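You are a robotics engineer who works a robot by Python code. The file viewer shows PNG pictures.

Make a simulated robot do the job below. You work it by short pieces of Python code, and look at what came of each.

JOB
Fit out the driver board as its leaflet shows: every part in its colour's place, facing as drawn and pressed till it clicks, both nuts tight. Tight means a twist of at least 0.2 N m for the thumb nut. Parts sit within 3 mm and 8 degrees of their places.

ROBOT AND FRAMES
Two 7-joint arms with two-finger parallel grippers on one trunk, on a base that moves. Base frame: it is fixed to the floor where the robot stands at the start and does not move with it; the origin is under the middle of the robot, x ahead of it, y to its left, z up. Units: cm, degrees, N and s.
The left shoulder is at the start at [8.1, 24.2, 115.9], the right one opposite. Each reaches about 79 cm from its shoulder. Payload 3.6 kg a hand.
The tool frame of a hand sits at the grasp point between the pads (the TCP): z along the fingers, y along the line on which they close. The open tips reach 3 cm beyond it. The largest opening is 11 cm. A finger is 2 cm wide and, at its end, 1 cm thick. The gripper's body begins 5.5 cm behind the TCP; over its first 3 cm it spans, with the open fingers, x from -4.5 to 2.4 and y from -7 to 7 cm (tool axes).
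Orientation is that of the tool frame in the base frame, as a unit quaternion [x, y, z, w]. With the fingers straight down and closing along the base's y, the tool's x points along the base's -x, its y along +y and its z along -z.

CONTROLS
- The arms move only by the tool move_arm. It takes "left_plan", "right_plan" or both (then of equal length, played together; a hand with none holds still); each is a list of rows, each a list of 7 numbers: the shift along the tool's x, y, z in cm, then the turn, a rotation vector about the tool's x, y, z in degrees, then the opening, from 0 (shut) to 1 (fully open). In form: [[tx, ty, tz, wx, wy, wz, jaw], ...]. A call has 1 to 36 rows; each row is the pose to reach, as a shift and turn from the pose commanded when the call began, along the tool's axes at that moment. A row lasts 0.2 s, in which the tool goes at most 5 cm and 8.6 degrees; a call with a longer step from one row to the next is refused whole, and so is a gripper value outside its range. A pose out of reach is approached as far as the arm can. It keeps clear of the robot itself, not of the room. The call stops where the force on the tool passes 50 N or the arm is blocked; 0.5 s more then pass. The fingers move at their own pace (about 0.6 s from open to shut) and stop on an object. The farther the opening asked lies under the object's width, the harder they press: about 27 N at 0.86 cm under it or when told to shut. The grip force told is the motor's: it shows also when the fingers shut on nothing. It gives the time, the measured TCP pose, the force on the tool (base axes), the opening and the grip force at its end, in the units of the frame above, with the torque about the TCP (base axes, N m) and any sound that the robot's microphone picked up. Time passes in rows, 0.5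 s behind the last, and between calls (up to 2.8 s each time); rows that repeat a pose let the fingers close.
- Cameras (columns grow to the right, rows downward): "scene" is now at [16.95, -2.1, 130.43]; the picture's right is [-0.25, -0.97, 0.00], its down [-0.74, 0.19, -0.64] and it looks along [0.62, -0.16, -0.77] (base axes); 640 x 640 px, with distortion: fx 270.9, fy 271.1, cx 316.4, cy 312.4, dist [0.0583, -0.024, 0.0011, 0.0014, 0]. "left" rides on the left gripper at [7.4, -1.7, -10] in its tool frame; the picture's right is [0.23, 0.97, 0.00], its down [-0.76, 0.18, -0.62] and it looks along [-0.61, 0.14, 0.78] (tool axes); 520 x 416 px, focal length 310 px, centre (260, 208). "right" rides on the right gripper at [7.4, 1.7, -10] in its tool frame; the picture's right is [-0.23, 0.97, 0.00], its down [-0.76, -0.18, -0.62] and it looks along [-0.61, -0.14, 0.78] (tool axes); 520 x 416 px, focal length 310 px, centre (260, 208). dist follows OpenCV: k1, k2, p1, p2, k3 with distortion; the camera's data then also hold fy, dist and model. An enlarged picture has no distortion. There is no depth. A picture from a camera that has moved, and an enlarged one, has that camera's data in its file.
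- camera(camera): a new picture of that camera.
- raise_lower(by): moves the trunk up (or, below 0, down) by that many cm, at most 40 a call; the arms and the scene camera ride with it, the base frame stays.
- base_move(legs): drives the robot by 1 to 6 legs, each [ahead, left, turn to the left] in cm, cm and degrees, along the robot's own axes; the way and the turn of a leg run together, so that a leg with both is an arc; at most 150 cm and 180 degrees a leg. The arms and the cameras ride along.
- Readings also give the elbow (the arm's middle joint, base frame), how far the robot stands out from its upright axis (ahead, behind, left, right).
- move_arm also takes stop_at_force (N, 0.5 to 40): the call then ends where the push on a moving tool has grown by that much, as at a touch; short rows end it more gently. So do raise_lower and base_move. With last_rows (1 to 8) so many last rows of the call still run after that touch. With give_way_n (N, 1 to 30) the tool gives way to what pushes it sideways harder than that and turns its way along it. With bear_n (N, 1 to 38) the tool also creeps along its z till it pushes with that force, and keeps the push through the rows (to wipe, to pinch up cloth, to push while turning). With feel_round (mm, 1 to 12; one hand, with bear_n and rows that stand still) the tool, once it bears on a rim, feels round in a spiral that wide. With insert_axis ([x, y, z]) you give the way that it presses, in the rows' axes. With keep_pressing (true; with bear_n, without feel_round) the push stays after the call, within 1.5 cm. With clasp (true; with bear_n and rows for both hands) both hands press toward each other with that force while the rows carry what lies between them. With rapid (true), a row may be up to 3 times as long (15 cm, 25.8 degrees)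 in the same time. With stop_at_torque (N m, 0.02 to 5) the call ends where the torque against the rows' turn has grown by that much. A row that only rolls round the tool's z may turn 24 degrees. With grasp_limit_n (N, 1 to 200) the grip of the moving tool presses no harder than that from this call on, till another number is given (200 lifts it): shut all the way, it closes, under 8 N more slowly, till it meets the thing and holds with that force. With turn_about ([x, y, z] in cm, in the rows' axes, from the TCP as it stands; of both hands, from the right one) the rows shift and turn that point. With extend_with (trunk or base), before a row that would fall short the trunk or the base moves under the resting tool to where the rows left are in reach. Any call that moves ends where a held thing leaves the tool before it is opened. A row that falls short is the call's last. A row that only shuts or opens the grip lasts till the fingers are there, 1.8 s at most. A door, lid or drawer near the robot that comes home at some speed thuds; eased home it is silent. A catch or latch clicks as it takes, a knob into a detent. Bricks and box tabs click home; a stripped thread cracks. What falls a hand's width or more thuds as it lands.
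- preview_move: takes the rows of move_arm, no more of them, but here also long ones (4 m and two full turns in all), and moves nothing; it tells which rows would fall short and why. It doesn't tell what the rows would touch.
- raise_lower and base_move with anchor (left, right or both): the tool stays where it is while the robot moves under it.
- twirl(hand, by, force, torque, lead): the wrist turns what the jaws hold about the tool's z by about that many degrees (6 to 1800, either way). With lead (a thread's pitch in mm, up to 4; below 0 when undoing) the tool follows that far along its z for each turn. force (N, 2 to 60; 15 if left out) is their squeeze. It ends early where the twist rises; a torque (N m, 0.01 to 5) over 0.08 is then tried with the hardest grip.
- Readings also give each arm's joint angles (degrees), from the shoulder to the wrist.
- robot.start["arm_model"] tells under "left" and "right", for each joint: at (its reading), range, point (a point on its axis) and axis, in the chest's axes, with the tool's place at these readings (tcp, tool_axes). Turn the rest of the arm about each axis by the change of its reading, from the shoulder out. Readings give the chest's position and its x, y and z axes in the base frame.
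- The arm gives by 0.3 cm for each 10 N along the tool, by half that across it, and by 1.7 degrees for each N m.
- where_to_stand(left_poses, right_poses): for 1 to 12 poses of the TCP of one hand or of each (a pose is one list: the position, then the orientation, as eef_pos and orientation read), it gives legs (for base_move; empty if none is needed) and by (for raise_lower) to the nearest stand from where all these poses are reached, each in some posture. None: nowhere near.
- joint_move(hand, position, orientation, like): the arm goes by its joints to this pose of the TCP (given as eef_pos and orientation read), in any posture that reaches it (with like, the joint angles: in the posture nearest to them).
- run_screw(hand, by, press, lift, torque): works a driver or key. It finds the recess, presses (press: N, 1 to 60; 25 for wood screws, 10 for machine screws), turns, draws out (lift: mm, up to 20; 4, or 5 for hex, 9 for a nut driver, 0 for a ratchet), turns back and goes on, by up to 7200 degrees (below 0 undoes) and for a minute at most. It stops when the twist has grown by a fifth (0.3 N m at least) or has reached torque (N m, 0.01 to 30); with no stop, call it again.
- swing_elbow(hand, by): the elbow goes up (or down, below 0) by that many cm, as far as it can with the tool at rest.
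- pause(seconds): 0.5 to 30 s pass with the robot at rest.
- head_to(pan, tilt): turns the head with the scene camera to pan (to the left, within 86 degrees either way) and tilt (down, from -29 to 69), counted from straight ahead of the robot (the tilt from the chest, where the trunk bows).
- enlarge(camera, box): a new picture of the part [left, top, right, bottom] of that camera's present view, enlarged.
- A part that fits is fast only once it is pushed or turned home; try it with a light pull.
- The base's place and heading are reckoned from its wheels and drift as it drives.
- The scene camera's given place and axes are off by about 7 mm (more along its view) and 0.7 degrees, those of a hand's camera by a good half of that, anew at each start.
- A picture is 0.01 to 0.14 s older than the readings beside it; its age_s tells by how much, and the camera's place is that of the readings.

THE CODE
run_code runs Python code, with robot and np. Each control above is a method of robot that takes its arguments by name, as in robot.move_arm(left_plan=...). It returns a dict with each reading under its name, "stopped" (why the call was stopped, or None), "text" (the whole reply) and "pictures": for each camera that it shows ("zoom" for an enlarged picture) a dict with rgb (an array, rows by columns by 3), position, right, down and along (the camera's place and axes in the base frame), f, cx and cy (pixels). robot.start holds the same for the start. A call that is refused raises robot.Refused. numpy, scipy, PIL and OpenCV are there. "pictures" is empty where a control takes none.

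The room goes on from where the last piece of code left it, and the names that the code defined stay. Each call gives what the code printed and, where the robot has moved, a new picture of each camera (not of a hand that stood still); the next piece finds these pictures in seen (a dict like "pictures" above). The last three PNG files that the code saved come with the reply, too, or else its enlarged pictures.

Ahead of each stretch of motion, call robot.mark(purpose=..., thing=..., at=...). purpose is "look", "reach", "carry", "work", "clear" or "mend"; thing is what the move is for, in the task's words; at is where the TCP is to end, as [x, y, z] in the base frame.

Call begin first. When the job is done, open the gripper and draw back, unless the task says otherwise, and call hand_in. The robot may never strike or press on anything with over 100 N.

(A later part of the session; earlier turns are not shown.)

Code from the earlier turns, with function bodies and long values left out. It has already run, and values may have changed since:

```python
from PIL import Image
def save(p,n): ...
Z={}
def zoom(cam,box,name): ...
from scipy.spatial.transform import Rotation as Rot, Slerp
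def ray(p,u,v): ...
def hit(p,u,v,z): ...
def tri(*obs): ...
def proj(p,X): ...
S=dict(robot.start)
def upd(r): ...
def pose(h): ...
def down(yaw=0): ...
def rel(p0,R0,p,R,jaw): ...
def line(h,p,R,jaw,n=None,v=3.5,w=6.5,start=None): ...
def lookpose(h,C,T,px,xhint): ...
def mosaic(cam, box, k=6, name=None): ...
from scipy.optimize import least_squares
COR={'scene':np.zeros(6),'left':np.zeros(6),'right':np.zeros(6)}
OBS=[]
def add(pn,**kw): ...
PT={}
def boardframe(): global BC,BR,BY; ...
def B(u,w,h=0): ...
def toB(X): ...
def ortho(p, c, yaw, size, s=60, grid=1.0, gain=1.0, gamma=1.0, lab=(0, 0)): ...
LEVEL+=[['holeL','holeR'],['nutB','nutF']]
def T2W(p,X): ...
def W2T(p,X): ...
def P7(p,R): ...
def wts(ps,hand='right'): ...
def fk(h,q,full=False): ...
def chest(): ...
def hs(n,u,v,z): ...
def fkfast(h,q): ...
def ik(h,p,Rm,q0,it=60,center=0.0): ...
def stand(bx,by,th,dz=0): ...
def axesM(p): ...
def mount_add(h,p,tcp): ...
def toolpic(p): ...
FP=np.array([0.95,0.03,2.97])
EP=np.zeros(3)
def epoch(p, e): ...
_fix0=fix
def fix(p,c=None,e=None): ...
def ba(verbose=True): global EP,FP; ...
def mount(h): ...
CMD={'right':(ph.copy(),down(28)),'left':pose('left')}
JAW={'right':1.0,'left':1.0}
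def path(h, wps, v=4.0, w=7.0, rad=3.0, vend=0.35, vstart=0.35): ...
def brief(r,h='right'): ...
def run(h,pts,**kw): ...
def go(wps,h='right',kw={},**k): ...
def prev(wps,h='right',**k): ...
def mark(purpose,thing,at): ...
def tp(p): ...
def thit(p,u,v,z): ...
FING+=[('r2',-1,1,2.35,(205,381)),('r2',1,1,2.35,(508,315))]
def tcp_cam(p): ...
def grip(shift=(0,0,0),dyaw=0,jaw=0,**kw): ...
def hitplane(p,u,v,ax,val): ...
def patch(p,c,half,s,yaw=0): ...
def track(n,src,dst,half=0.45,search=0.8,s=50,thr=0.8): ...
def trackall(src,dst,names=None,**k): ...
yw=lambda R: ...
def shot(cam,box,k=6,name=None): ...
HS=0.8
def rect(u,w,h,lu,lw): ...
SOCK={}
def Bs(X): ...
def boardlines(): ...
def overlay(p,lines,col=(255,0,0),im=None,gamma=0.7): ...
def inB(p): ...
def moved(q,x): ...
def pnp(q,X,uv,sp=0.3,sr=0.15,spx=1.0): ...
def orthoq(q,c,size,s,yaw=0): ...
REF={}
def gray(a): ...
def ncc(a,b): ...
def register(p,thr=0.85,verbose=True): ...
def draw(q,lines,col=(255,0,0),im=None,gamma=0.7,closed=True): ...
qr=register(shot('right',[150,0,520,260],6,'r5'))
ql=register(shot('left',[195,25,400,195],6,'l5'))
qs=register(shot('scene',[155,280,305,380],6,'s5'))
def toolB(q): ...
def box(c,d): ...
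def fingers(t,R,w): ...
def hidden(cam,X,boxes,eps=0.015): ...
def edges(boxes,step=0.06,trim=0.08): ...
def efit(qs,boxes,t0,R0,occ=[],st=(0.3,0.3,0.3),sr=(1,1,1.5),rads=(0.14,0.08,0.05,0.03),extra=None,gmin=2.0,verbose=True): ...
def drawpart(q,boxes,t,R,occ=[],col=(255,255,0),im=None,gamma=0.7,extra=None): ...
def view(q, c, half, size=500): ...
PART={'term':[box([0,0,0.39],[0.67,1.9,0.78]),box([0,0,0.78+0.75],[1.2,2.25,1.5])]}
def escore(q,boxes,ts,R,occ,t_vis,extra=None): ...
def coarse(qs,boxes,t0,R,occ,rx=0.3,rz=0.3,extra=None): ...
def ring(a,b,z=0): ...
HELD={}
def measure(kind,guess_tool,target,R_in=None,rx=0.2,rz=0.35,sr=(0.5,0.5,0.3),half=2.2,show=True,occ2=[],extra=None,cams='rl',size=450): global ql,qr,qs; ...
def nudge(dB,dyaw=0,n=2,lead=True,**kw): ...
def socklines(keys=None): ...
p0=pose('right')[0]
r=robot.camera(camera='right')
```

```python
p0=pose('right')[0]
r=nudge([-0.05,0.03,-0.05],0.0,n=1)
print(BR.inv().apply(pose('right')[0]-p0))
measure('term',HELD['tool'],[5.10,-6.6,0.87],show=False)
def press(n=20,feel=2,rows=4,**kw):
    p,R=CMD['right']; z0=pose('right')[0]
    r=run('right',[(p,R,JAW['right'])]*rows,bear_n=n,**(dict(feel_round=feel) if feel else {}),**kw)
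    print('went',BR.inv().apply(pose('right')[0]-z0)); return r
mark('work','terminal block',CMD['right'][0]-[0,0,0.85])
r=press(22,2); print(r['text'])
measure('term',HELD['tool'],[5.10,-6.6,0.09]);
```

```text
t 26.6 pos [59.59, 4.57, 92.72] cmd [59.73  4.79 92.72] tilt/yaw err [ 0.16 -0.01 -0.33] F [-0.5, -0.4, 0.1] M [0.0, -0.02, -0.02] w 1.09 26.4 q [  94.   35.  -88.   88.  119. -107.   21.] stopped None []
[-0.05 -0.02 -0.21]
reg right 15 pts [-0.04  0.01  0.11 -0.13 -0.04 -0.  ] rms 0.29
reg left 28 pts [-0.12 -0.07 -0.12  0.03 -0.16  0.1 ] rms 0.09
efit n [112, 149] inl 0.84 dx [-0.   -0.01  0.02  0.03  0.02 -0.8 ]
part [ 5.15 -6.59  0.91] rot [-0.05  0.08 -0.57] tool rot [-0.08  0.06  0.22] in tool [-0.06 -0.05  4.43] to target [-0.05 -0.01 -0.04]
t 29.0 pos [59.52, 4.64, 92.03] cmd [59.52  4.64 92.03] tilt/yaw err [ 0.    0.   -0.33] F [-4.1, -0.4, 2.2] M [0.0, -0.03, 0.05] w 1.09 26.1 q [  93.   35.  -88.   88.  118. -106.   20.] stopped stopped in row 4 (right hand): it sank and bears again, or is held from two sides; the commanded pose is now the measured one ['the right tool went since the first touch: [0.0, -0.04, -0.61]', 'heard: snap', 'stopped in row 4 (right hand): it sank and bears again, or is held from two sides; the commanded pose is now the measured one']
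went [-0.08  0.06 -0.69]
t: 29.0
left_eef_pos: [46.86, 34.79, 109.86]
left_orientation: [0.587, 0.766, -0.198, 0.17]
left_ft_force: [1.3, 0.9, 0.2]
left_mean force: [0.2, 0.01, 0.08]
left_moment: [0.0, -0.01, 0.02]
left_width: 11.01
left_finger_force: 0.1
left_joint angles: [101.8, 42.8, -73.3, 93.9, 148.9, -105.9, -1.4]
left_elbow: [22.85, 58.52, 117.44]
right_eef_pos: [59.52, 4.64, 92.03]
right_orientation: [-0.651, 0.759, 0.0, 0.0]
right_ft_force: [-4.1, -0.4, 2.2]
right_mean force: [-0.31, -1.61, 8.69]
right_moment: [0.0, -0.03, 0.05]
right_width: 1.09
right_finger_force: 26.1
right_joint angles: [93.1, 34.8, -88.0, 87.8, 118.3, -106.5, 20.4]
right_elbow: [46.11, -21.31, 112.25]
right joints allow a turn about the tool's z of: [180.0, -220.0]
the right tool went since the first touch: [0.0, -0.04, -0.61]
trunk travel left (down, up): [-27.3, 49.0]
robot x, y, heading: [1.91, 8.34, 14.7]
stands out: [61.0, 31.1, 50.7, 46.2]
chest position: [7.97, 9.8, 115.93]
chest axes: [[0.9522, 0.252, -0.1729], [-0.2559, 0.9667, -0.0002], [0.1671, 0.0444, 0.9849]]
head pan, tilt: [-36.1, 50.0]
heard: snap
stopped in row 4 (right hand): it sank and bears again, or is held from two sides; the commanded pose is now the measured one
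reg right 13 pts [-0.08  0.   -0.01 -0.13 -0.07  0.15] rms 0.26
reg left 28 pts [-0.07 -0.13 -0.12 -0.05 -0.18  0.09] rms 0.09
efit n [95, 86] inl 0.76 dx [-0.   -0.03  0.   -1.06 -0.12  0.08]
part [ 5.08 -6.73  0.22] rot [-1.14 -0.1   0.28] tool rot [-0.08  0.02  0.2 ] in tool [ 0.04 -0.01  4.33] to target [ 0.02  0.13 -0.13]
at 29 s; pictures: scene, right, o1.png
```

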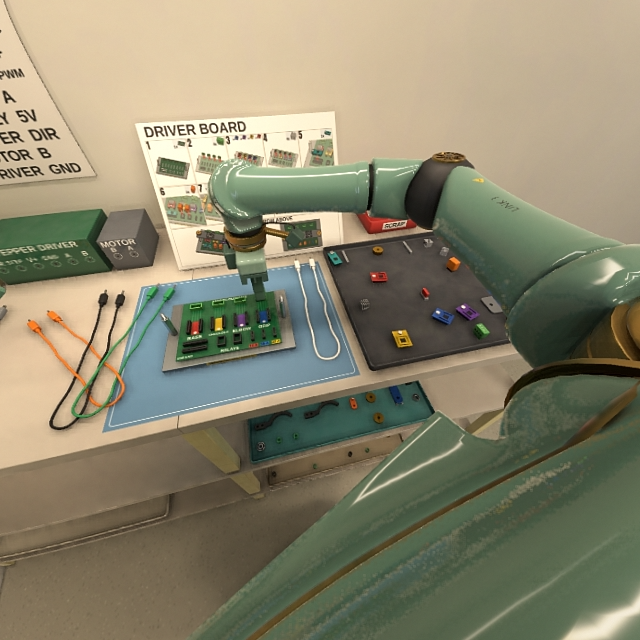

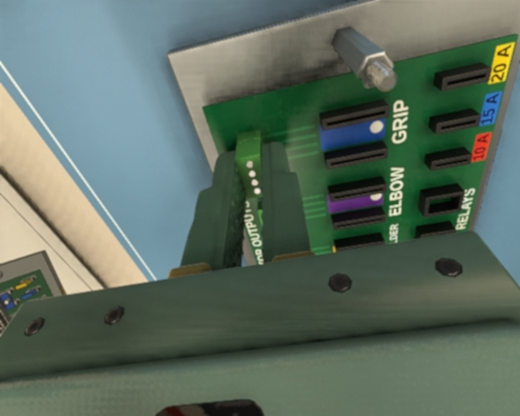

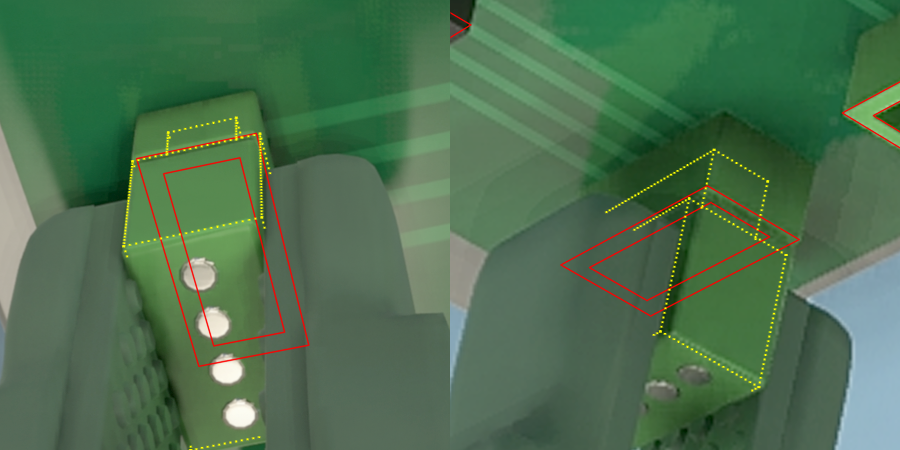

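```python
save(np.zeros((8,8,3),np.uint8),'o1.png')
OBS[:]=[o for o in OBS if o[0]!='r5' and not (o[1][0]=='t' and o[1][1] in '14')]
Z['r5b']=Z['rr']
# anchors as points, seen in registered pictures
for pn in ['lB','sB2','r5','r5b']:
    q=REF[pn] if pn in REF else register(Z[pn])
    for i,(u,w) in enumerate([(-2.35,-6.6),(-2.35,-2.2),(-6.45,-8.45),(-6.45,0),(6.8,-9.3)]):
        OBS.append((pn,'an%d'%i,proj(q,[u,w,0])[0]))
LEVEL[0]+=['an%d'%i for i in range(5)]
DIST=[('pFL','pFR',19),('pBL','pBR',19),('pFL','pBL',14),('pFR','pBR',14),('d1','d4',13.2)]
def ba2():
    global FP,EP
    from collections import Counter
    cnt=Counter(o[1] for o in OBS); names=sorted(k for k in cnt if cnt[k]>1); obs=[o for o in OBS if cnt[o[1]]>1]
    X0=np.array([PT[n] if n in PT else tri(*[(fix(Z[pn]),*uv) for pn,k,uv in obs if k==n])[0] for n in names])
    cams=['scene','left','right']; sig={'scene':np.array([.4,.4,.7,.45,.45,.45]),'left':np.array([.25,.25,.35,.25,.25,.25]),'right':np.array([.25,.25,.35,.25,.25,.25])}
    pns=sorted({o[0] for o in obs}); idx={n:i for i,n in enumerate(names)}
    keys=sorted({tuple(np.round(Z[pn]['position']*2)) for pn in pns}); sh={pn:keys.index(tuple(np.round(Z[pn]['position']*2))) for pn in pns}
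    G={pn:([idx[o[1]] for o in obs if o[0]==pn],np.array([o[2] for o in obs if o[0]==pn])) for pn in pns}
    LV=[[idx[n] for n in L if n in idx] for L in LEVEL]; TPI={f[0]:toolpic(Z[f[0]]) for f in FING}; ns=len(keys)
    fres=lambda C,fp:np.array([proj(_fix0(TPI[pn],C['right']),[sx*fp[0],sy*(w/2+fp[1]),fp[2]])[0]-uv for pn,sy,sx,w,uv in FING])
    def res(x,split=False):
        C={c:x[6*i:6*i+6] for i,c in enumerate(cams)}; fp=x[18:21]; e=x[21:24]; N=x[24:24+6*ns].reshape(-1,6); X=x[24+6*ns:].reshape(-1,3); r=[]
        for pn in pns: r.append(((proj(moved(fix(Z[pn],C[Z[pn]['cam']],e),N[sh[pn]]),X[G[pn][0]])-G[pn][1])/1.2).ravel())
        if split: return {pn:round(float(np.sqrt((a**2).mean())*1.2),1) for pn,a in zip(pns,r)},N
        for c in cams: r.append(C[c]/sig[c])
        for L in LV:
            if len(L)>1: zz=X[L,2]; r.append((zz-zz.mean())/0.015)
        r.append([(np.linalg.norm(X[idx[a]]-X[idx[b]])-d)/0.04 for a,b,d in DIST])
        r+=[fres(C,fp).ravel()/2,(fp-[0.95,0.04,2.97])/[0.04,0.05,0.05],e,(N/[.07,.07,.07,.07,.07,.07]).ravel()]
        return np.concatenate(r)
    s=least_squares(res,np.concatenate([COR[c] for c in cams]+[FP,EP,np.zeros(6*ns),X0.ravel()]),loss='soft_l1',f_scale=2,max_nfev=25)
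    for i,c in enumerate(cams): COR[c]=s.x[6*i:6*i+6]
    FP=s.x[18:21]; EP=s.x[21:24]
    for n,x in zip(names,s.x[24+6*ns:].reshape(-1,3)): PT[n]=x
    sd=np.sqrt(np.diag(np.linalg.inv(s.jac.T@s.jac)))
    for i,c in enumerate(cams): print(c,COR[c],'+-',sd[6*i:6*i+6])
    print('finger',FP,fres(COR,FP).round(0).tolist(),'epoch',EP); a,N=res(s.x,True); print(a,N.std(0)); boardframe()
ba2(); print(BC,BY)
for n in ['ta1','ta4','tb1','tb4','tc1','tc4','bluepot','purpot','yelpot','redpot','holeR','holeL','nutB','nutF']: print(n,PT[n])
qr=register(Z['rr']); tt,Rt=toolB(qr); print(tt,Bs(tt),S['right_eef_pos'])
```

```text
reg right 16 pts [ 0.03  0.    0.08 -0.19 -0.07  0.09] rms 0.2
reg right 13 pts [-0.08  0.   -0.01 -0.13 -0.07  0.15] rms 0.26
scene [-0.51  0.21 -0.85  0.34  0.1   0.  ] +- [0.11 0.13 0.1  0.11 0.09 0.08]
left [-0.1   0.11 -0.3   0.28 -0.04 -0.37] +- [0.1  0.11 0.1  0.08 0.09 0.08]
right [ 0.29 -0.04 -0.44 -0.1   0.03  0.17] +- [0.03 0.05 0.06 0.13 0.11 0.08]
finger [0.96 0.06 2.98] [[-1.0, -0.0], [1.0, -0.0], [0.0, 1.0], [0.0, -1.0], [0.0, 0.0]] epoch [-0.08 -0.21 -0.32]
{'lB': 0.5, 'lB2': 0.6, 'lT': 0.6, 'r1': 0.5, 'r1b': 0.6, 'r2': 0.3, 'r2b': 0.1, 'r4': 0.1, 'r5': 0.1, 'r5b': 0.1, 'rT0': 0.7, 'sB': 0.8, 'sB2': 0.6, 'sT1': 0.3, 'sT2': 0.8, 'sT3': 0.5, 'z_lboard': 1.0} [0.04 0.04 0.02 0.02 0.02 0.02]
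[55.66 12.11 87.69] -9.100198799429174
ta1 [ 36.56 -32.85  88.73]
ta4 [ 35.07 -32.73  88.73]
tb1 [ 50.67 -50.26  88.73]
tb4 [ 49.84 -51.53  88.72]
tc1 [ 48.46 -57.31  88.73]
tc4 [ 47.12 -57.95  88.73]
bluepot [ 42.71 -28.25  87.81]
purpot [ 42.07 -34.    87.81]
yelpot [ 41.04 -18.27  87.81]
redpot [ 57.25 -21.53  87.81]
holeR [ 37.98 -62.04  86.83]
holeL [ 41.02 -40.81  86.83]
nutB [ 65.94 -27.58  87.61]
nutF [ 36.03 -41.68  87.61]
reg right 13 pts [ 0.01 -0.02 -0.03 -0.01 -0.14  0.14] rms 0.24
[ 5.1  -6.68  4.38] [59.64  4.71 92.07] [59.52, 4.64, 92.03]
at 29 s; pictures: o1.png
```

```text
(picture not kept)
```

```python
FLOOR=86.45
def release_to(open_cm,g,Rg,thing,jaw_cm,zhi=98.0,above=5.0,via=[],lift=None):
    p,R=CMD['right']; g=np.array(g,float)
    wps=[(np.array([p[0],p[1],lift or zhi]),R,open_cm/11)]+via+[(g+[0,0,above],Rg,jaw_cm/11),(g,Rg,jaw_cm/11)]
    j=JAW['right']; JAW['right']=open_cm/11; ok=prev(wps); pts=path('right',wps); JAW['right']=j
    if not ok: return None
    mark('clear',HELD.get('thing','part'),[p[0],p[1],p[2]+2.5])
    k=next(i for i,x in enumerate(pts) if x[0][2]>p[2]+2.0)
    r=run('right',[(p,R,open_cm/11)])
    mark('reach',thing,g); HELD['thing']=thing
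    return run('right',pts)
def inhand(kind,guess,R_in,rx=0.45,half=2.2,extra=None,yaws=(-4,-2,0,2,4),size=450,box=[170,70,350,250],show=True,st=(0.3,0.3,0.05)):
    q=tp(shot('right',box,6,'rh')); occ=fingers(np.zeros(3),Rot.identity(),S['right_width']+0.06); best=None
    g=np.arange(-rx,rx+1e-6,0.03); ts=np.array(guess)+np.array([[a,b,0] for a in g for b in g])
    for y in yaws:
        R=Rot.from_euler('z',y,degrees=True)*R_in; s=escore(q,PART[kind],ts,R,occ,np.array(guess,float),extra)
        if best is None or s.max()>best[0]: best=(s.max(),ts[s.argmax()],R)
    t,R=efit([q],PART[kind],best[1],best[2],occ,st=st,sr=(0.3,0.3,2),rads=(0.07,0.05,0.03),extra=extra)
    dy=-(R*R_in.inv()).as_rotvec(degrees=True)[2]
    print('in tool',t,'dyaw',round(dy,2)); HELD.update(pick=t,dyaw=dy)
    if show: save(drawpart(view(q,t-[0,0,0.8],half,size),PART[kind],t,R,occ,extra=extra),'o1.png')
    return t,dy
def two(a,b):
    c=(PT[a]+PT[b])/2; d=PT[a]-PT[b]; return c,np.degrees(np.arctan2(d[1],d[0]))
HELD['thing']='terminal block'
c,y=two('tc1','tc4'); g=np.array([c[0],c[1],90.65]); print(g,y)
r=release_to(2.4,g,down(y),'terminal block',2.4,above=6)
inhand('term',[0,0,S['right_eef_pos'][2]-FLOOR],down(90).inv())
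a=shot('left',[250,125,335,190],6); save(a,'o2.png')
```

```text
[ 47.79 -57.63  90.65] 25.542535275986122
21 rows: every row is in reach
t 30.4 pos [59.69, 4.73, 92.03] cmd [59.52  4.64 92.03] tilt/yaw err [ 0.    0.   -0.49] F [0.1, -0.2, -1.5] M [0.01, -0.01, -0.03] w 2.39 0.1 q [  93.   35.  -88.   88.  118. -106.   20.] stopped None []
t 35.1 pos [47.5, -57.73, 90.66] cmd [ 47.79 -57.63  90.65] tilt/yaw err [-0.11 -0.03 -0.36] F [0.5, -0.6, -0.2] M [-0.03, -0.01, -0.01] w 2.39 0.1 q [ 91.  98. -95.  60. 126. -93. -21.] stopped None []
efit n [236] inl 0.9 dx [-0.02 -0.01  0.    0.02 -0.14  0.23]
in tool [-0.2  -0.1   4.21] dyaw -0.23
at 35 s; pictures: scene, right, o1.png, o2.png
```

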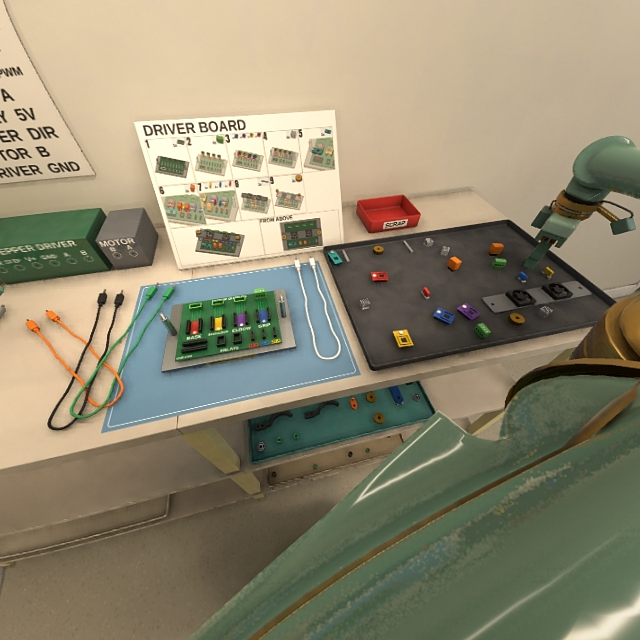

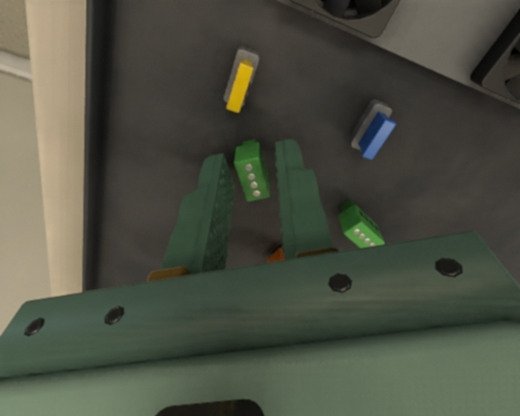

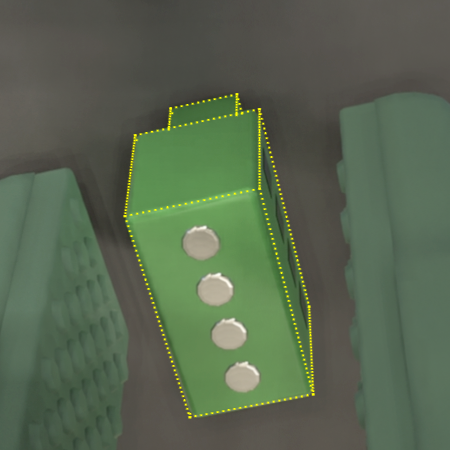

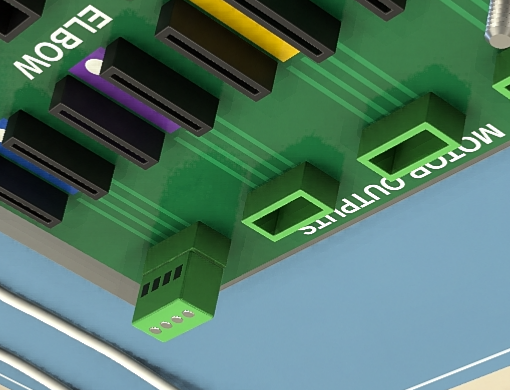

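```python
PLACED=[]
def placed(kind,t,R=Rot.identity()): PLACED.extend([(np.array(t,float),R,b) for b in PART[kind]])
placed('term',[5.1,-6.6,0.1])
def carry(target,tool,yaw=90,hover=0.45,zhi=99.0,lift=5.0,above=4.5,via=[],**k):
    p,R=CMD['right']; Rg=down(BY+yaw); g=B(*target)+[0,0,hover]-Rg.apply(tool); j=JAW['right']
    wps=[(p+[0,0,lift],R,j)]+via+[(np.array([g[0],g[1],max(zhi,g[2]+above)]),Rg,j),(g,Rg,j)]
    if not via:
        m=0.55*p+0.45*g; wps.insert(1,(np.array([m[0],m[1],zhi]),Slerp([0,1],Rot.concatenate([R,Rg]))(0.45),j))
    if not prev(wps,**k): return None
    mark('carry',HELD['thing'],g); return go(wps,**k)
t=HELD['pick']; r=grip((t[0],t[1],0),0)
tool=np.array([0,0,t[2]]); TG=[5.1,-2.2,0.87]
r=carry(TG,tool)
measure('term',tool,TG,occ2=PLACED,rx=0.3);
```

```text
t 36.1 pos [47.76, -57.6, 90.66] cmd [ 48.01 -57.64  90.65] tilt/yaw err [-0.03  0.11 -0.36] F [-0.1, -0.9, -0.4] M [-0.02, -0.01, 0.0] w 1.07 27.3 q [ 90.  97. -95.  60. 126. -93. -21.] stopped None []
22 rows: every row is in reach
t 40.9 pos [60.59, 9.08, 93.16] cmd [60.35  9.13 93.23] tilt/yaw err [ 0.09  0.07 -0.39] F [-0.1, -0.7, 0.6] M [-0.01, 0.0, -0.01] w 1.07 27.2 q [  89.   26.  -79.   80.  118. -116.   25.] stopped None []
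reg right 16 pts [-0.1   0.05  0.05  0.01 -0.1   0.05] rms 0.19
reg left 27 pts [-0.09  0.02 -0.1   0.04 -0.11  0.08] rms 0.07
efit n [117, 143] inl 0.78 dx [ 0.02 -0.01  0.    0.06 -0.3  -0.01]
part [ 5.42 -2.03  1.15] rot [ 0.02 -0.32 -0.43] tool rot [-0.04 -0.03 -0.41] in tool [ 0.04 -0.02  4.38] to target [-0.32 -0.17 -0.28]
at 41 s; pictures: scene, right, o1.png
```

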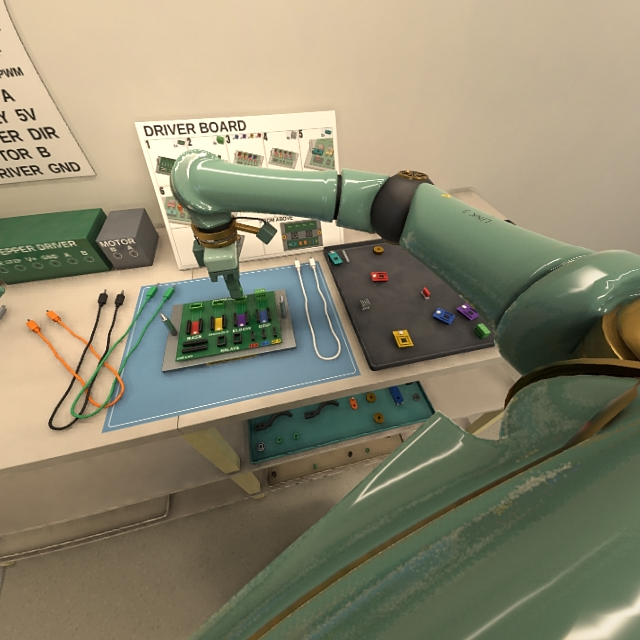

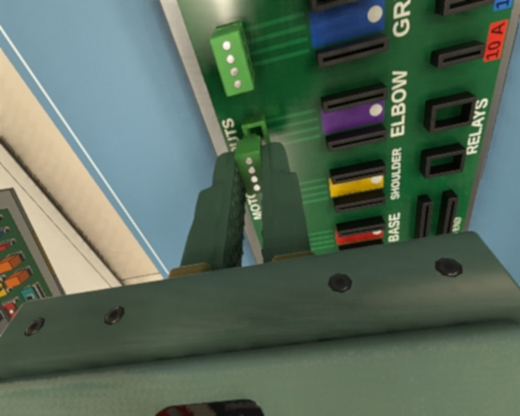

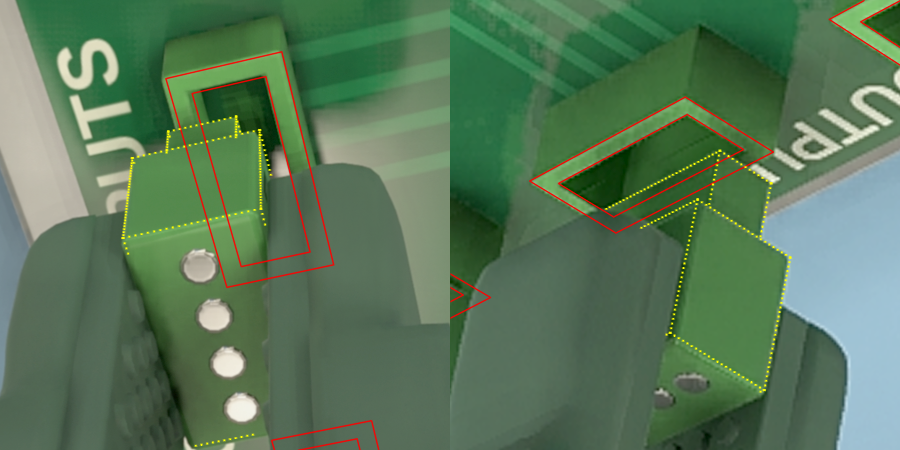

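```python
FLOOR=86.3; LOG=[]
def align(kind,TG,gap=0.1,**k):
    e=HELD['err'].copy(); d=e.copy()
    d[0]=e[0]-np.sign(e[0])*min(0.12,0.42*abs(e[0])); d[1]=e[1]*0.9; d[2]=min(0,e[2]+gap)
    dy=-(HELD['R'].as_rotvec(degrees=True)[2]); t0=HELD['t'].copy()
    nudge(d,dy if abs(dy)>0.3 else 0,n=1)
    measure(kind,HELD['tool'],TG,rx=0.1,rz=0.1,**k); LOG.append((d,HELD['t']-t0)); print('cmd',d,'got',HELD['t']-t0)
    return np.abs(HELD['err'][:2]).max()
e=align('term',TG,occ2=PLACED)
if e<0.13:
    mark('work',HELD['thing'],CMD['right'][0]-[0,0,0.85]); r=press(22,2)
```

```text
t 41.5 pos [60.23, 9.13, 93.06] cmd [60.13  9.01 93.04] tilt/yaw err [-0.15  0.17 -0.25] F [-0.8, -0.9, 0.2] M [0.01, 0.01, 0.02] w 1.07 26.8 q [  89.   26.  -79.   80.  118. -116.   25.] stopped None []
reg right 15 pts [-0.07  0.13  0.09 -0.07 -0.12  0.02] rms 0.24
reg left 27 pts [-0.1   0.01 -0.09  0.04 -0.11  0.08] rms 0.07
efit n [114, 146] inl 0.83 dx [-0.01 -0.    0.01  0.18 -0.    0.05]
part [ 5.17 -2.24  1.  ] rot [ 0.15 -0.05  0.18] tool rot [-0.02 -0.05  0.13] in tool [ 0.04 -0.01  4.39] to target [-0.07  0.04 -0.13]
cmd [-0.2  -0.15 -0.18] got [-0.24 -0.21 -0.15]
t 43.7 pos [60.33, 9.03, 92.23] cmd [60.33  9.03 92.23] tilt/yaw err [-0.24  0.1  -0.34] F [-0.9, -1.4, 1.0] M [-0.03, 0.06, -0.02] w 1.07 27.2 q [  88.   26.  -79.   80.  117. -115.   25.] stopped stopped in row 4 (right hand): it sank and bears again, or is held from two sides; the commanded pose is now the measured one ['the right tool went since the first touch: [-0.03, 0.04, -0.08]', 'heard: snap', 'stopped in row 4 (right hand): it sank and bears again, or is held from two sides; the commanded pose is now the measured one']
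went [ 0.11 -0.08 -0.83]
at 44 s; pictures: scene, right, o1.png
```

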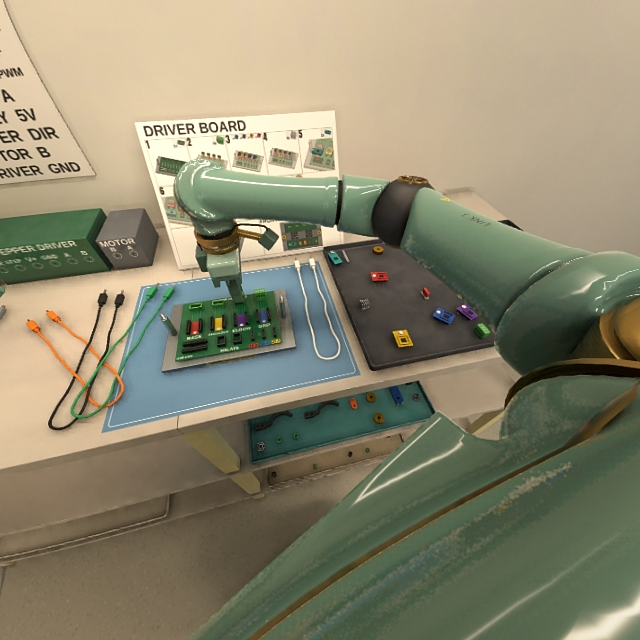

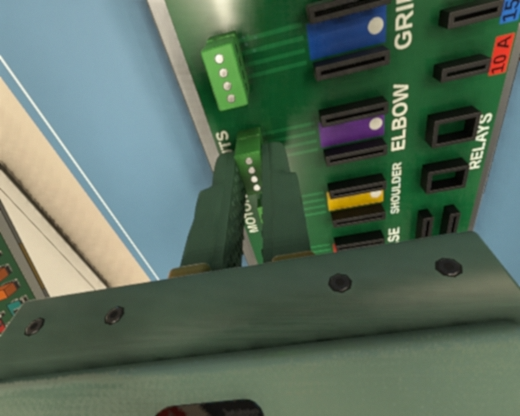

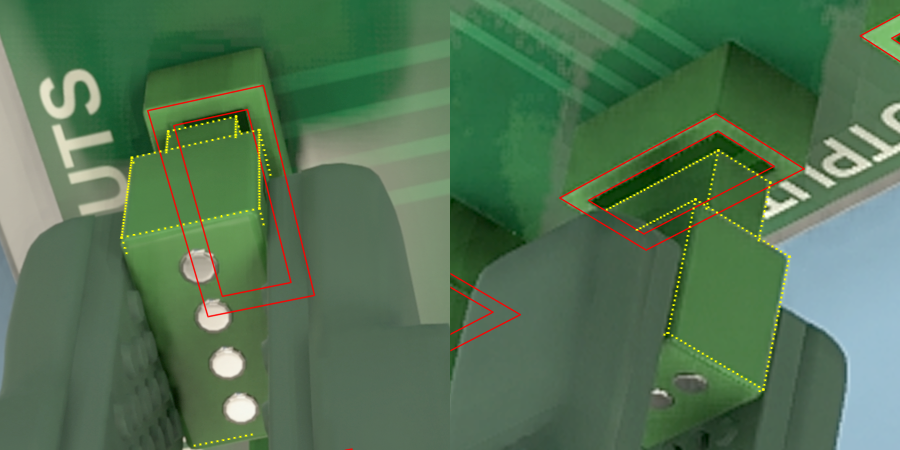

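```python
placed('term',[5.1,-2.2,0.1])
c,y=two('tb1','tb4'); g=np.array([c[0],c[1],90.62]); print(g,y)
r=release_to(2.4,g,down(y),'terminal block',2.4,above=6)
t,dy=inhand('term',[0,0,S['right_eef_pos'][2]-FLOOR],down(90).inv(),size=300)
save(np.array(Image.open('o1.png')),'o2.png')
BIAS=np.array([-0.22,-0.05,0])
if np.abs(t[:2]).max()<0.45 and abs(dy)<5:
    r=grip((t[0],t[1],0),dy if abs(dy)>1.5 else 0)
    tool=np.array([0,0,t[2]]); TG=np.array([5.1,2.2,0.87])
    r=carry(TG+BIAS,tool)
    measure('term',tool,TG,occ2=PLACED,rx=0.3)
```

```text
[ 50.25 -50.89  90.62] 56.92755551970107
20 rows: every row is in reach
t 44.2 pos [60.35, 8.99, 92.1] cmd [60.33  9.03 92.23] tilt/yaw err [-0.15  0.17 -0.34] F [-0.3, -0.5, -0.4] M [0.01, 0.01, 0.01] w 2.39 0.0 q [  88.   26.  -79.   80.  117. -115.   24.] stopped None []
t 48.6 pos [49.95, -50.84, 90.41] cmd [ 50.25 -50.89  90.62] tilt/yaw err [-0.1  -0.05 -0.36] F [0.4, -0.6, 1.1] M [0.04, 0.0, 0.0] w 2.39 0.1 q [ 77.  98. -84.  76. 124. -90. -39.] stopped None []
efit n [234] inl 0.91 dx [-0.01  0.    0.01 -0.05 -0.14 -0.73]
in tool [ 0.02 -0.33  4.12] dyaw 0.73
t 49.3 pos [50.26, -51.11, 90.58] cmd [ 50.51 -51.09  90.62] tilt/yaw err [-0.1  -0.05 -0.36] F [0.0, 0.2, -0.2] M [-0.01, -0.01, -0.02] w 1.12 26.6 q [ 77.  98. -83.  74. 124. -90. -39.] stopped None []
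21 rows: every row is in reach
t 54.0 pos [60.95, 13.45, 92.97] cmd [60.82 13.46 93.13] tilt/yaw err [-0.09 -0.07 -0.23] F [0.5, 0.9, -0.1] M [-0.01, -0.01, -0.01] w 1.12 27.4 q [  89.   18.  -78.   71.  116. -116.   25.] stopped None []
reg right 14 pts [-0.06  0.15  0.01 -0.06 -0.15  0.11] rms 0.2
reg left 24 pts [-0.09  0.03 -0.1   0.04 -0.09  0.08] rms 0.08
efit n [68, 142] inl 0.93 dx [-0.   -0.03  0.02 -0.8   0.37 -0.1 ]
part [5.01 2.46 1.08] rot [-0.9   0.12 -0.38] tool rot [-0.1  -0.25 -0.27] in tool [-0.13 -0.01  4.21] to target [ 0.09 -0.26 -0.21]
at 54 s; pictures: scene, right, o2.png, o1.png
```

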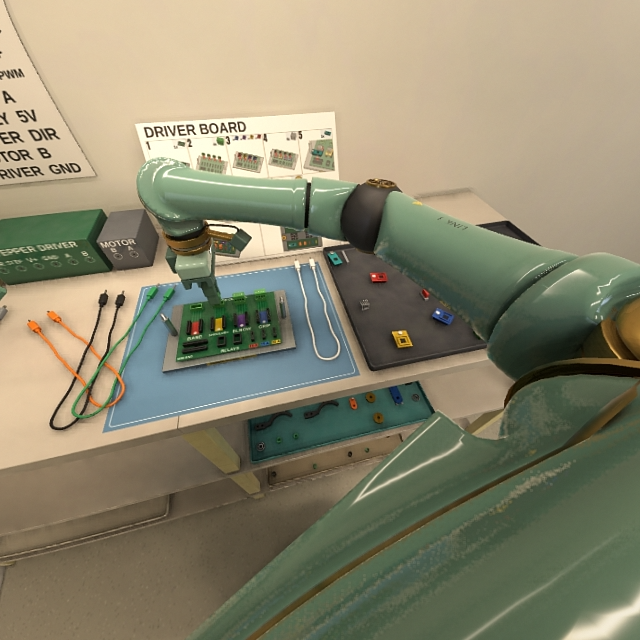

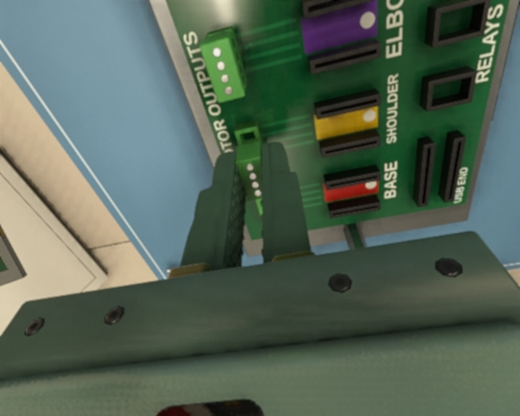

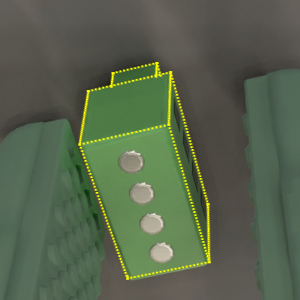

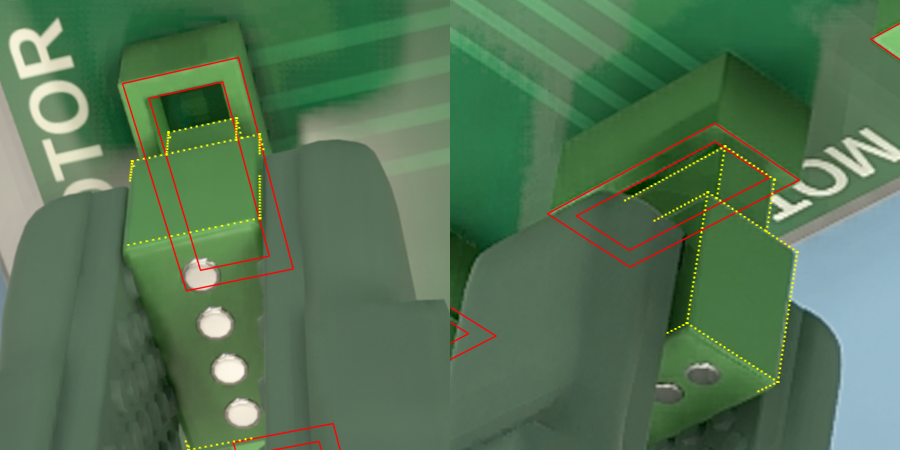

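```python
def seat(kind,TG,n=22,tol=0.13,feel=2,depth=0.85,**k):
    e=np.abs(HELD['err'][:2]).max()
    if e>0.07 or HELD['err'][2]<-0.3: e=align(kind,TG,**k)
    if e>tol: e=align(kind,TG,**k)
    if e<=tol:
        mark('work',HELD['thing'],CMD['right'][0]-[0,0,depth]); r=press(n,feel); print('elbow',S['right_elbow'])
        return 'heard' in r['text']
ok=seat('term',TG,occ2=PLACED,size=300); print(ok)
```

```text
t 54.6 pos [60.99, 13.28, 92.82] cmd [60.83 13.23 93.03] tilt/yaw err [-0.25 -0.06 -0.2 ] F [0.0, 0.7, 0.1] M [-0.02, 0.01, -0.04] w 1.12 27.1 q [  89.   18.  -78.   71.  116. -116.   24.] stopped None []
reg right 14 pts [-0.08  0.02  0.06 -0.03 -0.09  0.19] rms 0.22
reg left 24 pts [-0.1   0.02 -0.1   0.03 -0.09  0.08] rms 0.08
efit n [90, 141] inl 0.88 dx [-0.04 -0.03  0.   -0.93  0.48  0.12]
part [5.05 2.22 0.97] rot [-1.07  0.22  0.33] tool rot [-0.15 -0.27  0.21] in tool [-0.12 -0.02  4.21] to target [ 0.05 -0.02 -0.1 ]
cmd [ 0.05 -0.23 -0.11] got [ 0.05 -0.24 -0.11]
t 57.0 pos [61.09, 13.12, 91.95] cmd [61.09 13.12 91.95] tilt/yaw err [ 0.72 -0.14 -0.04] F [-0.2, -1.8, 1.9] M [-0.04, 0.01, -0.01] w 1.12 27.0 q [  88.   18.  -78.   71.  114. -114.   23.] stopped stopped in row 4 (right hand): it sank and bears again, or is held from two sides; the commanded pose is now the measured one ['the right tool went since the first touch: [0.03, -0.09, -0.08]', 'heard: snap', 'stopped in row 4 (right hand): it sank and bears again, or is held from two sides; the commanded pose is now the measured one']
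went [ 0.12 -0.14 -0.87]
elbow [46.51, -12.34, 109.68]
True
at 57 s; pictures: scene, right, o1.png
```

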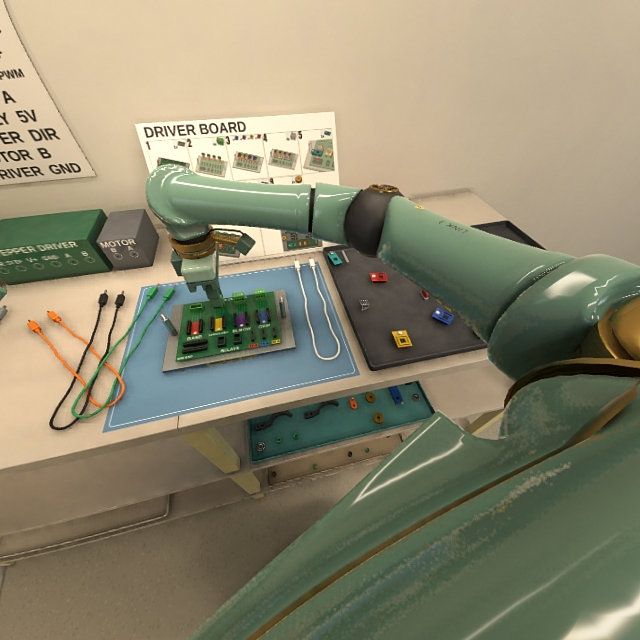

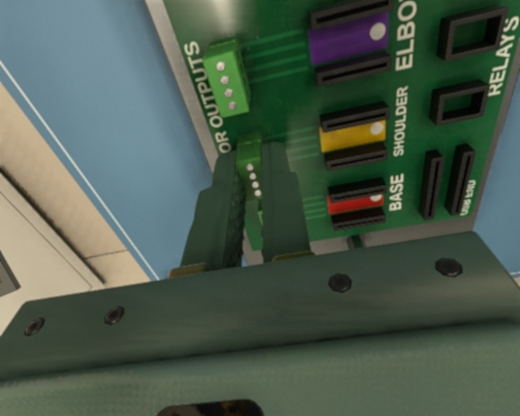

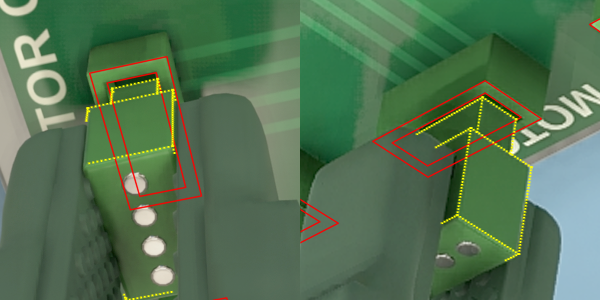

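```python
def run(h,pts,**kw):
    k=int(np.ceil(len(pts)/36))
    for ch in np.array_split(np.arange(len(pts)),k):
        rows=[rel(*CMD[h],*pts[i]) for i in ch]
        r=upd(robot.move_arm(**{h+'_plan':rows},**kw)); last=pts[ch[-1]]
        CMD[h]=(np.array(last[0]),last[1]); JAW[h]=last[2]
        if r['stopped'] or 'bear_n' in kw or 'give_way_n' in kw: CMD[h]=pose(h)
        brief(r,h)
        if r['stopped']: break
    return r
def brief(r,h='right'):
    extra=[l for l in r['text'].split('\n') if not any(l.startswith(k) for k in('t:','left_','right_','trunk','robot x','stands','chest','head pan','left joints','right joints'))]
    print('t',r['t'],'pos',r[h+'_eef_pos'],'d',pose(h)[0]-CMD[h][0],'rot',(pose(h)[1]*CMD[h][1].inv()).as_rotvec(degrees=True),'F',r[h+'_ft_force'],'w',r[h+'_width'],'q',np.round(r[h+'_joint angles']),'ez',r[h+'_elbow'][2],extra or '')
CMD['right']=pose('right')
placed('term',[5.1,2.2,0.1])
c,y=two('ta1','ta4'); g=np.array([c[0],c[1],90.62]); print(g,y)
r=release_to(2.4,g,down(y),'terminal block',2.4,above=6)
t,dy=inhand('term',[0,0,S['right_eef_pos'][2]-FLOOR],down(90).inv(),size=300)
save(np.array(Image.open('o1.png')),'o2.png')
if np.abs(t[:2]).max()<0.45 and abs(dy)<5:
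    r=grip((t[0],t[1],0),dy if abs(dy)>1.5 else 0)
    tool=np.array([0,0,t[2]]); TG=np.array([5.1,6.6,0.87]); BIAS=np.array([-0.22,-0.1,0])
    r=carry(TG+BIAS,tool)
    if r: measure('term',tool,TG,occ2=PLACED,rx=0.3,size=350)
```

```text
[ 35.81 -32.79  90.62] -4.897795963568675
18 rows: every row is in reach
t 57.6 pos [61.11, 13.16, 91.84] d [ 0.02  0.04 -0.11] rot [0.01 0.16 0.  ] F [0.0, -0.8, 0.3] w 2.42 q [  88.   18.  -78.   71.  114. -114.   22.] ez 109.68 
t 61.7 pos [35.66, -32.73, 90.56] d [-0.15  0.06 -0.06] rot [-0.1   0.35  0.08] F [0.0, 0.1, -0.3] w 2.42 q [  98.  122. -102.  135.  110.  -96.   63.] ez 115.45 
efit n [242] inl 0.87 dx [-0.    0.   -0.   -0.24 -0.35  0.64]
in tool [-0.18 -0.18  4.26] dyaw -0.64
t 62.3 pos [35.84, -32.83, 90.61] d [-0.14  0.15 -0.01] rot [ 0.35  0.21 -0.15] F [-0.6, 0.5, 0.3] w 1.07 q [  98.  122. -103.  134.  110.  -95.   62.] ez 115.24 
19 rows: every row is in reach
t 66.5 pos [61.5, 17.91, 93.34] d [-0.01  0.15  0.07] rot [-0.15  0.17  0.02] F [0.0, 0.1, 0.3] w 1.06 q [  88.    8.  -75.   58.  113. -118.   22.] ez 110.44 
reg right 8 pts [ 0.07  0.01 -0.03 -0.02 -0.05  0.03] rms 0.13
reg left 23 pts [-0.15  0.08  0.02  0.02  0.01  0.12] rms 0.07
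efit n [105, 128] inl 0.85 dx [-0.02  0.01 -0.01  0.47  0.6  -0.99]
part [4.79 6.8  1.4 ] rot [ 0.37  0.72 -1.04] tool rot [-0.1   0.12 -0.05] in tool [ 0.02 -0.    4.26] to target [ 0.31 -0.2  -0.53]
at 66 s; pictures: scene, right, o2.png, o1.png
```

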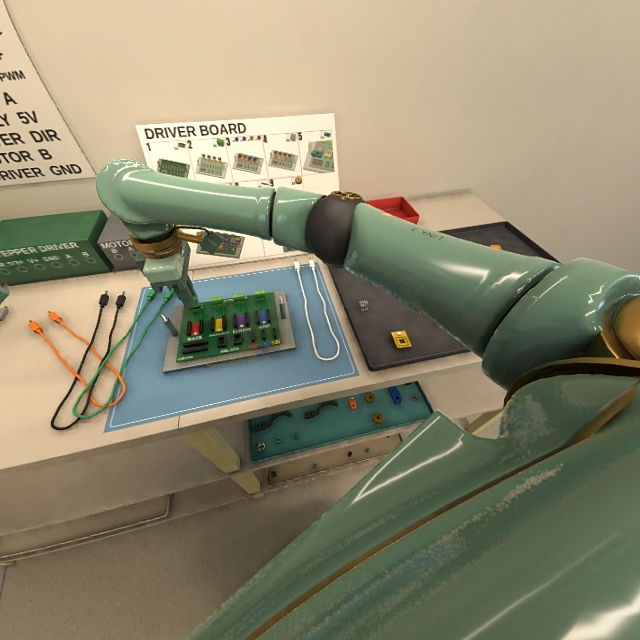

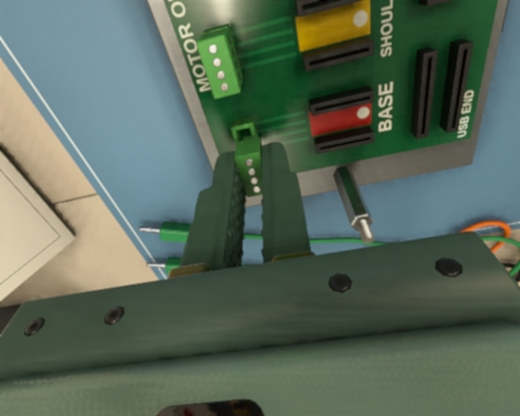

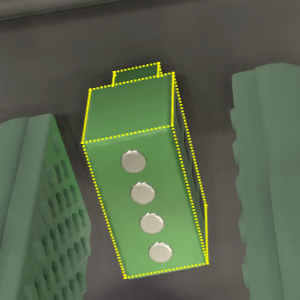

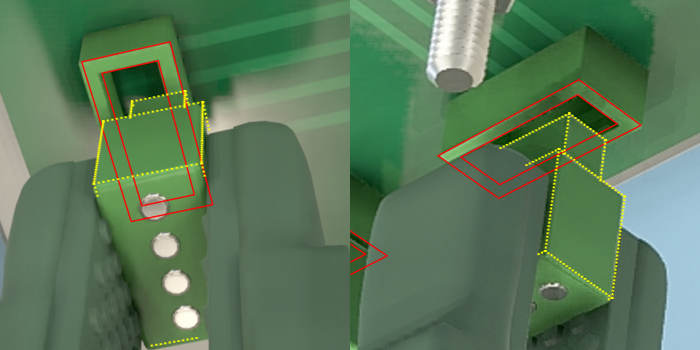

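```python
HELD['R']=HELD['Rt']*down(90).inv()
ok=seat('term',TG,occ2=PLACED,size=300); print(ok)
im=[]
for n,z in [('yelpot',0),('redpot',0),('bluepot',0),('purpot',0)]:
    c=PT[n].copy(); c[2]-=0.2
    im.append(np.vstack([ortho(Z[pn],c,0,(7,7),55,1.0,gamma=0.7) for pn in ('sT3','lT')]))
save(np.hstack(im),'o2.png')
```

```text
t 67.0 pos [61.68, 17.8, 92.82] d [ 0.02  0.25 -0.02] rot [-0.15  0.17  0.02] F [-0.7, -1.0, -0.5] w 1.06 q [  88.    8.  -75.   58.  112. -117.   21.] ez 110.31 
reg right 8 pts [-0.    0.02  0.05  0.   -0.08 -0.01] rms 0.2
reg left 23 pts [-0.15  0.09  0.03  0.02  0.01  0.12] rms 0.07
efit n [107, 124] inl 0.81 dx [ 0.01  0.01  0.    0.57 -0.17  0.02]
part [5.01 6.67 0.89] rot [ 0.5  -0.01 -0.05] tool rot [-0.07  0.16 -0.07] in tool [ 0.02 -0.01  4.24] to target [ 0.09 -0.07 -0.02]
cmd [ 0.19 -0.18 -0.43] got [ 0.22 -0.13 -0.51]
t 69.2 pos [61.71, 17.67, 92.18] d [0. 0. 0.] rot [0. 0. 0.] F [-0.7, 0.2, 1.0] w 1.06 q [  87.    7.  -75.   57.  111. -116.   20.] ez 109.91 ['the right tool went since the first touch: [0.02, 0.03, -0.08]', 'heard: snap', 'stopped in row 4 (right hand): it sank and bears again, or is held from two sides; the commanded pose is now the measured one']
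went [ 0.05 -0.12 -0.64]
elbow [45.7, -6.26, 109.91]
True
at 69 s; pictures: scene, right, o1.png, o2.png
```

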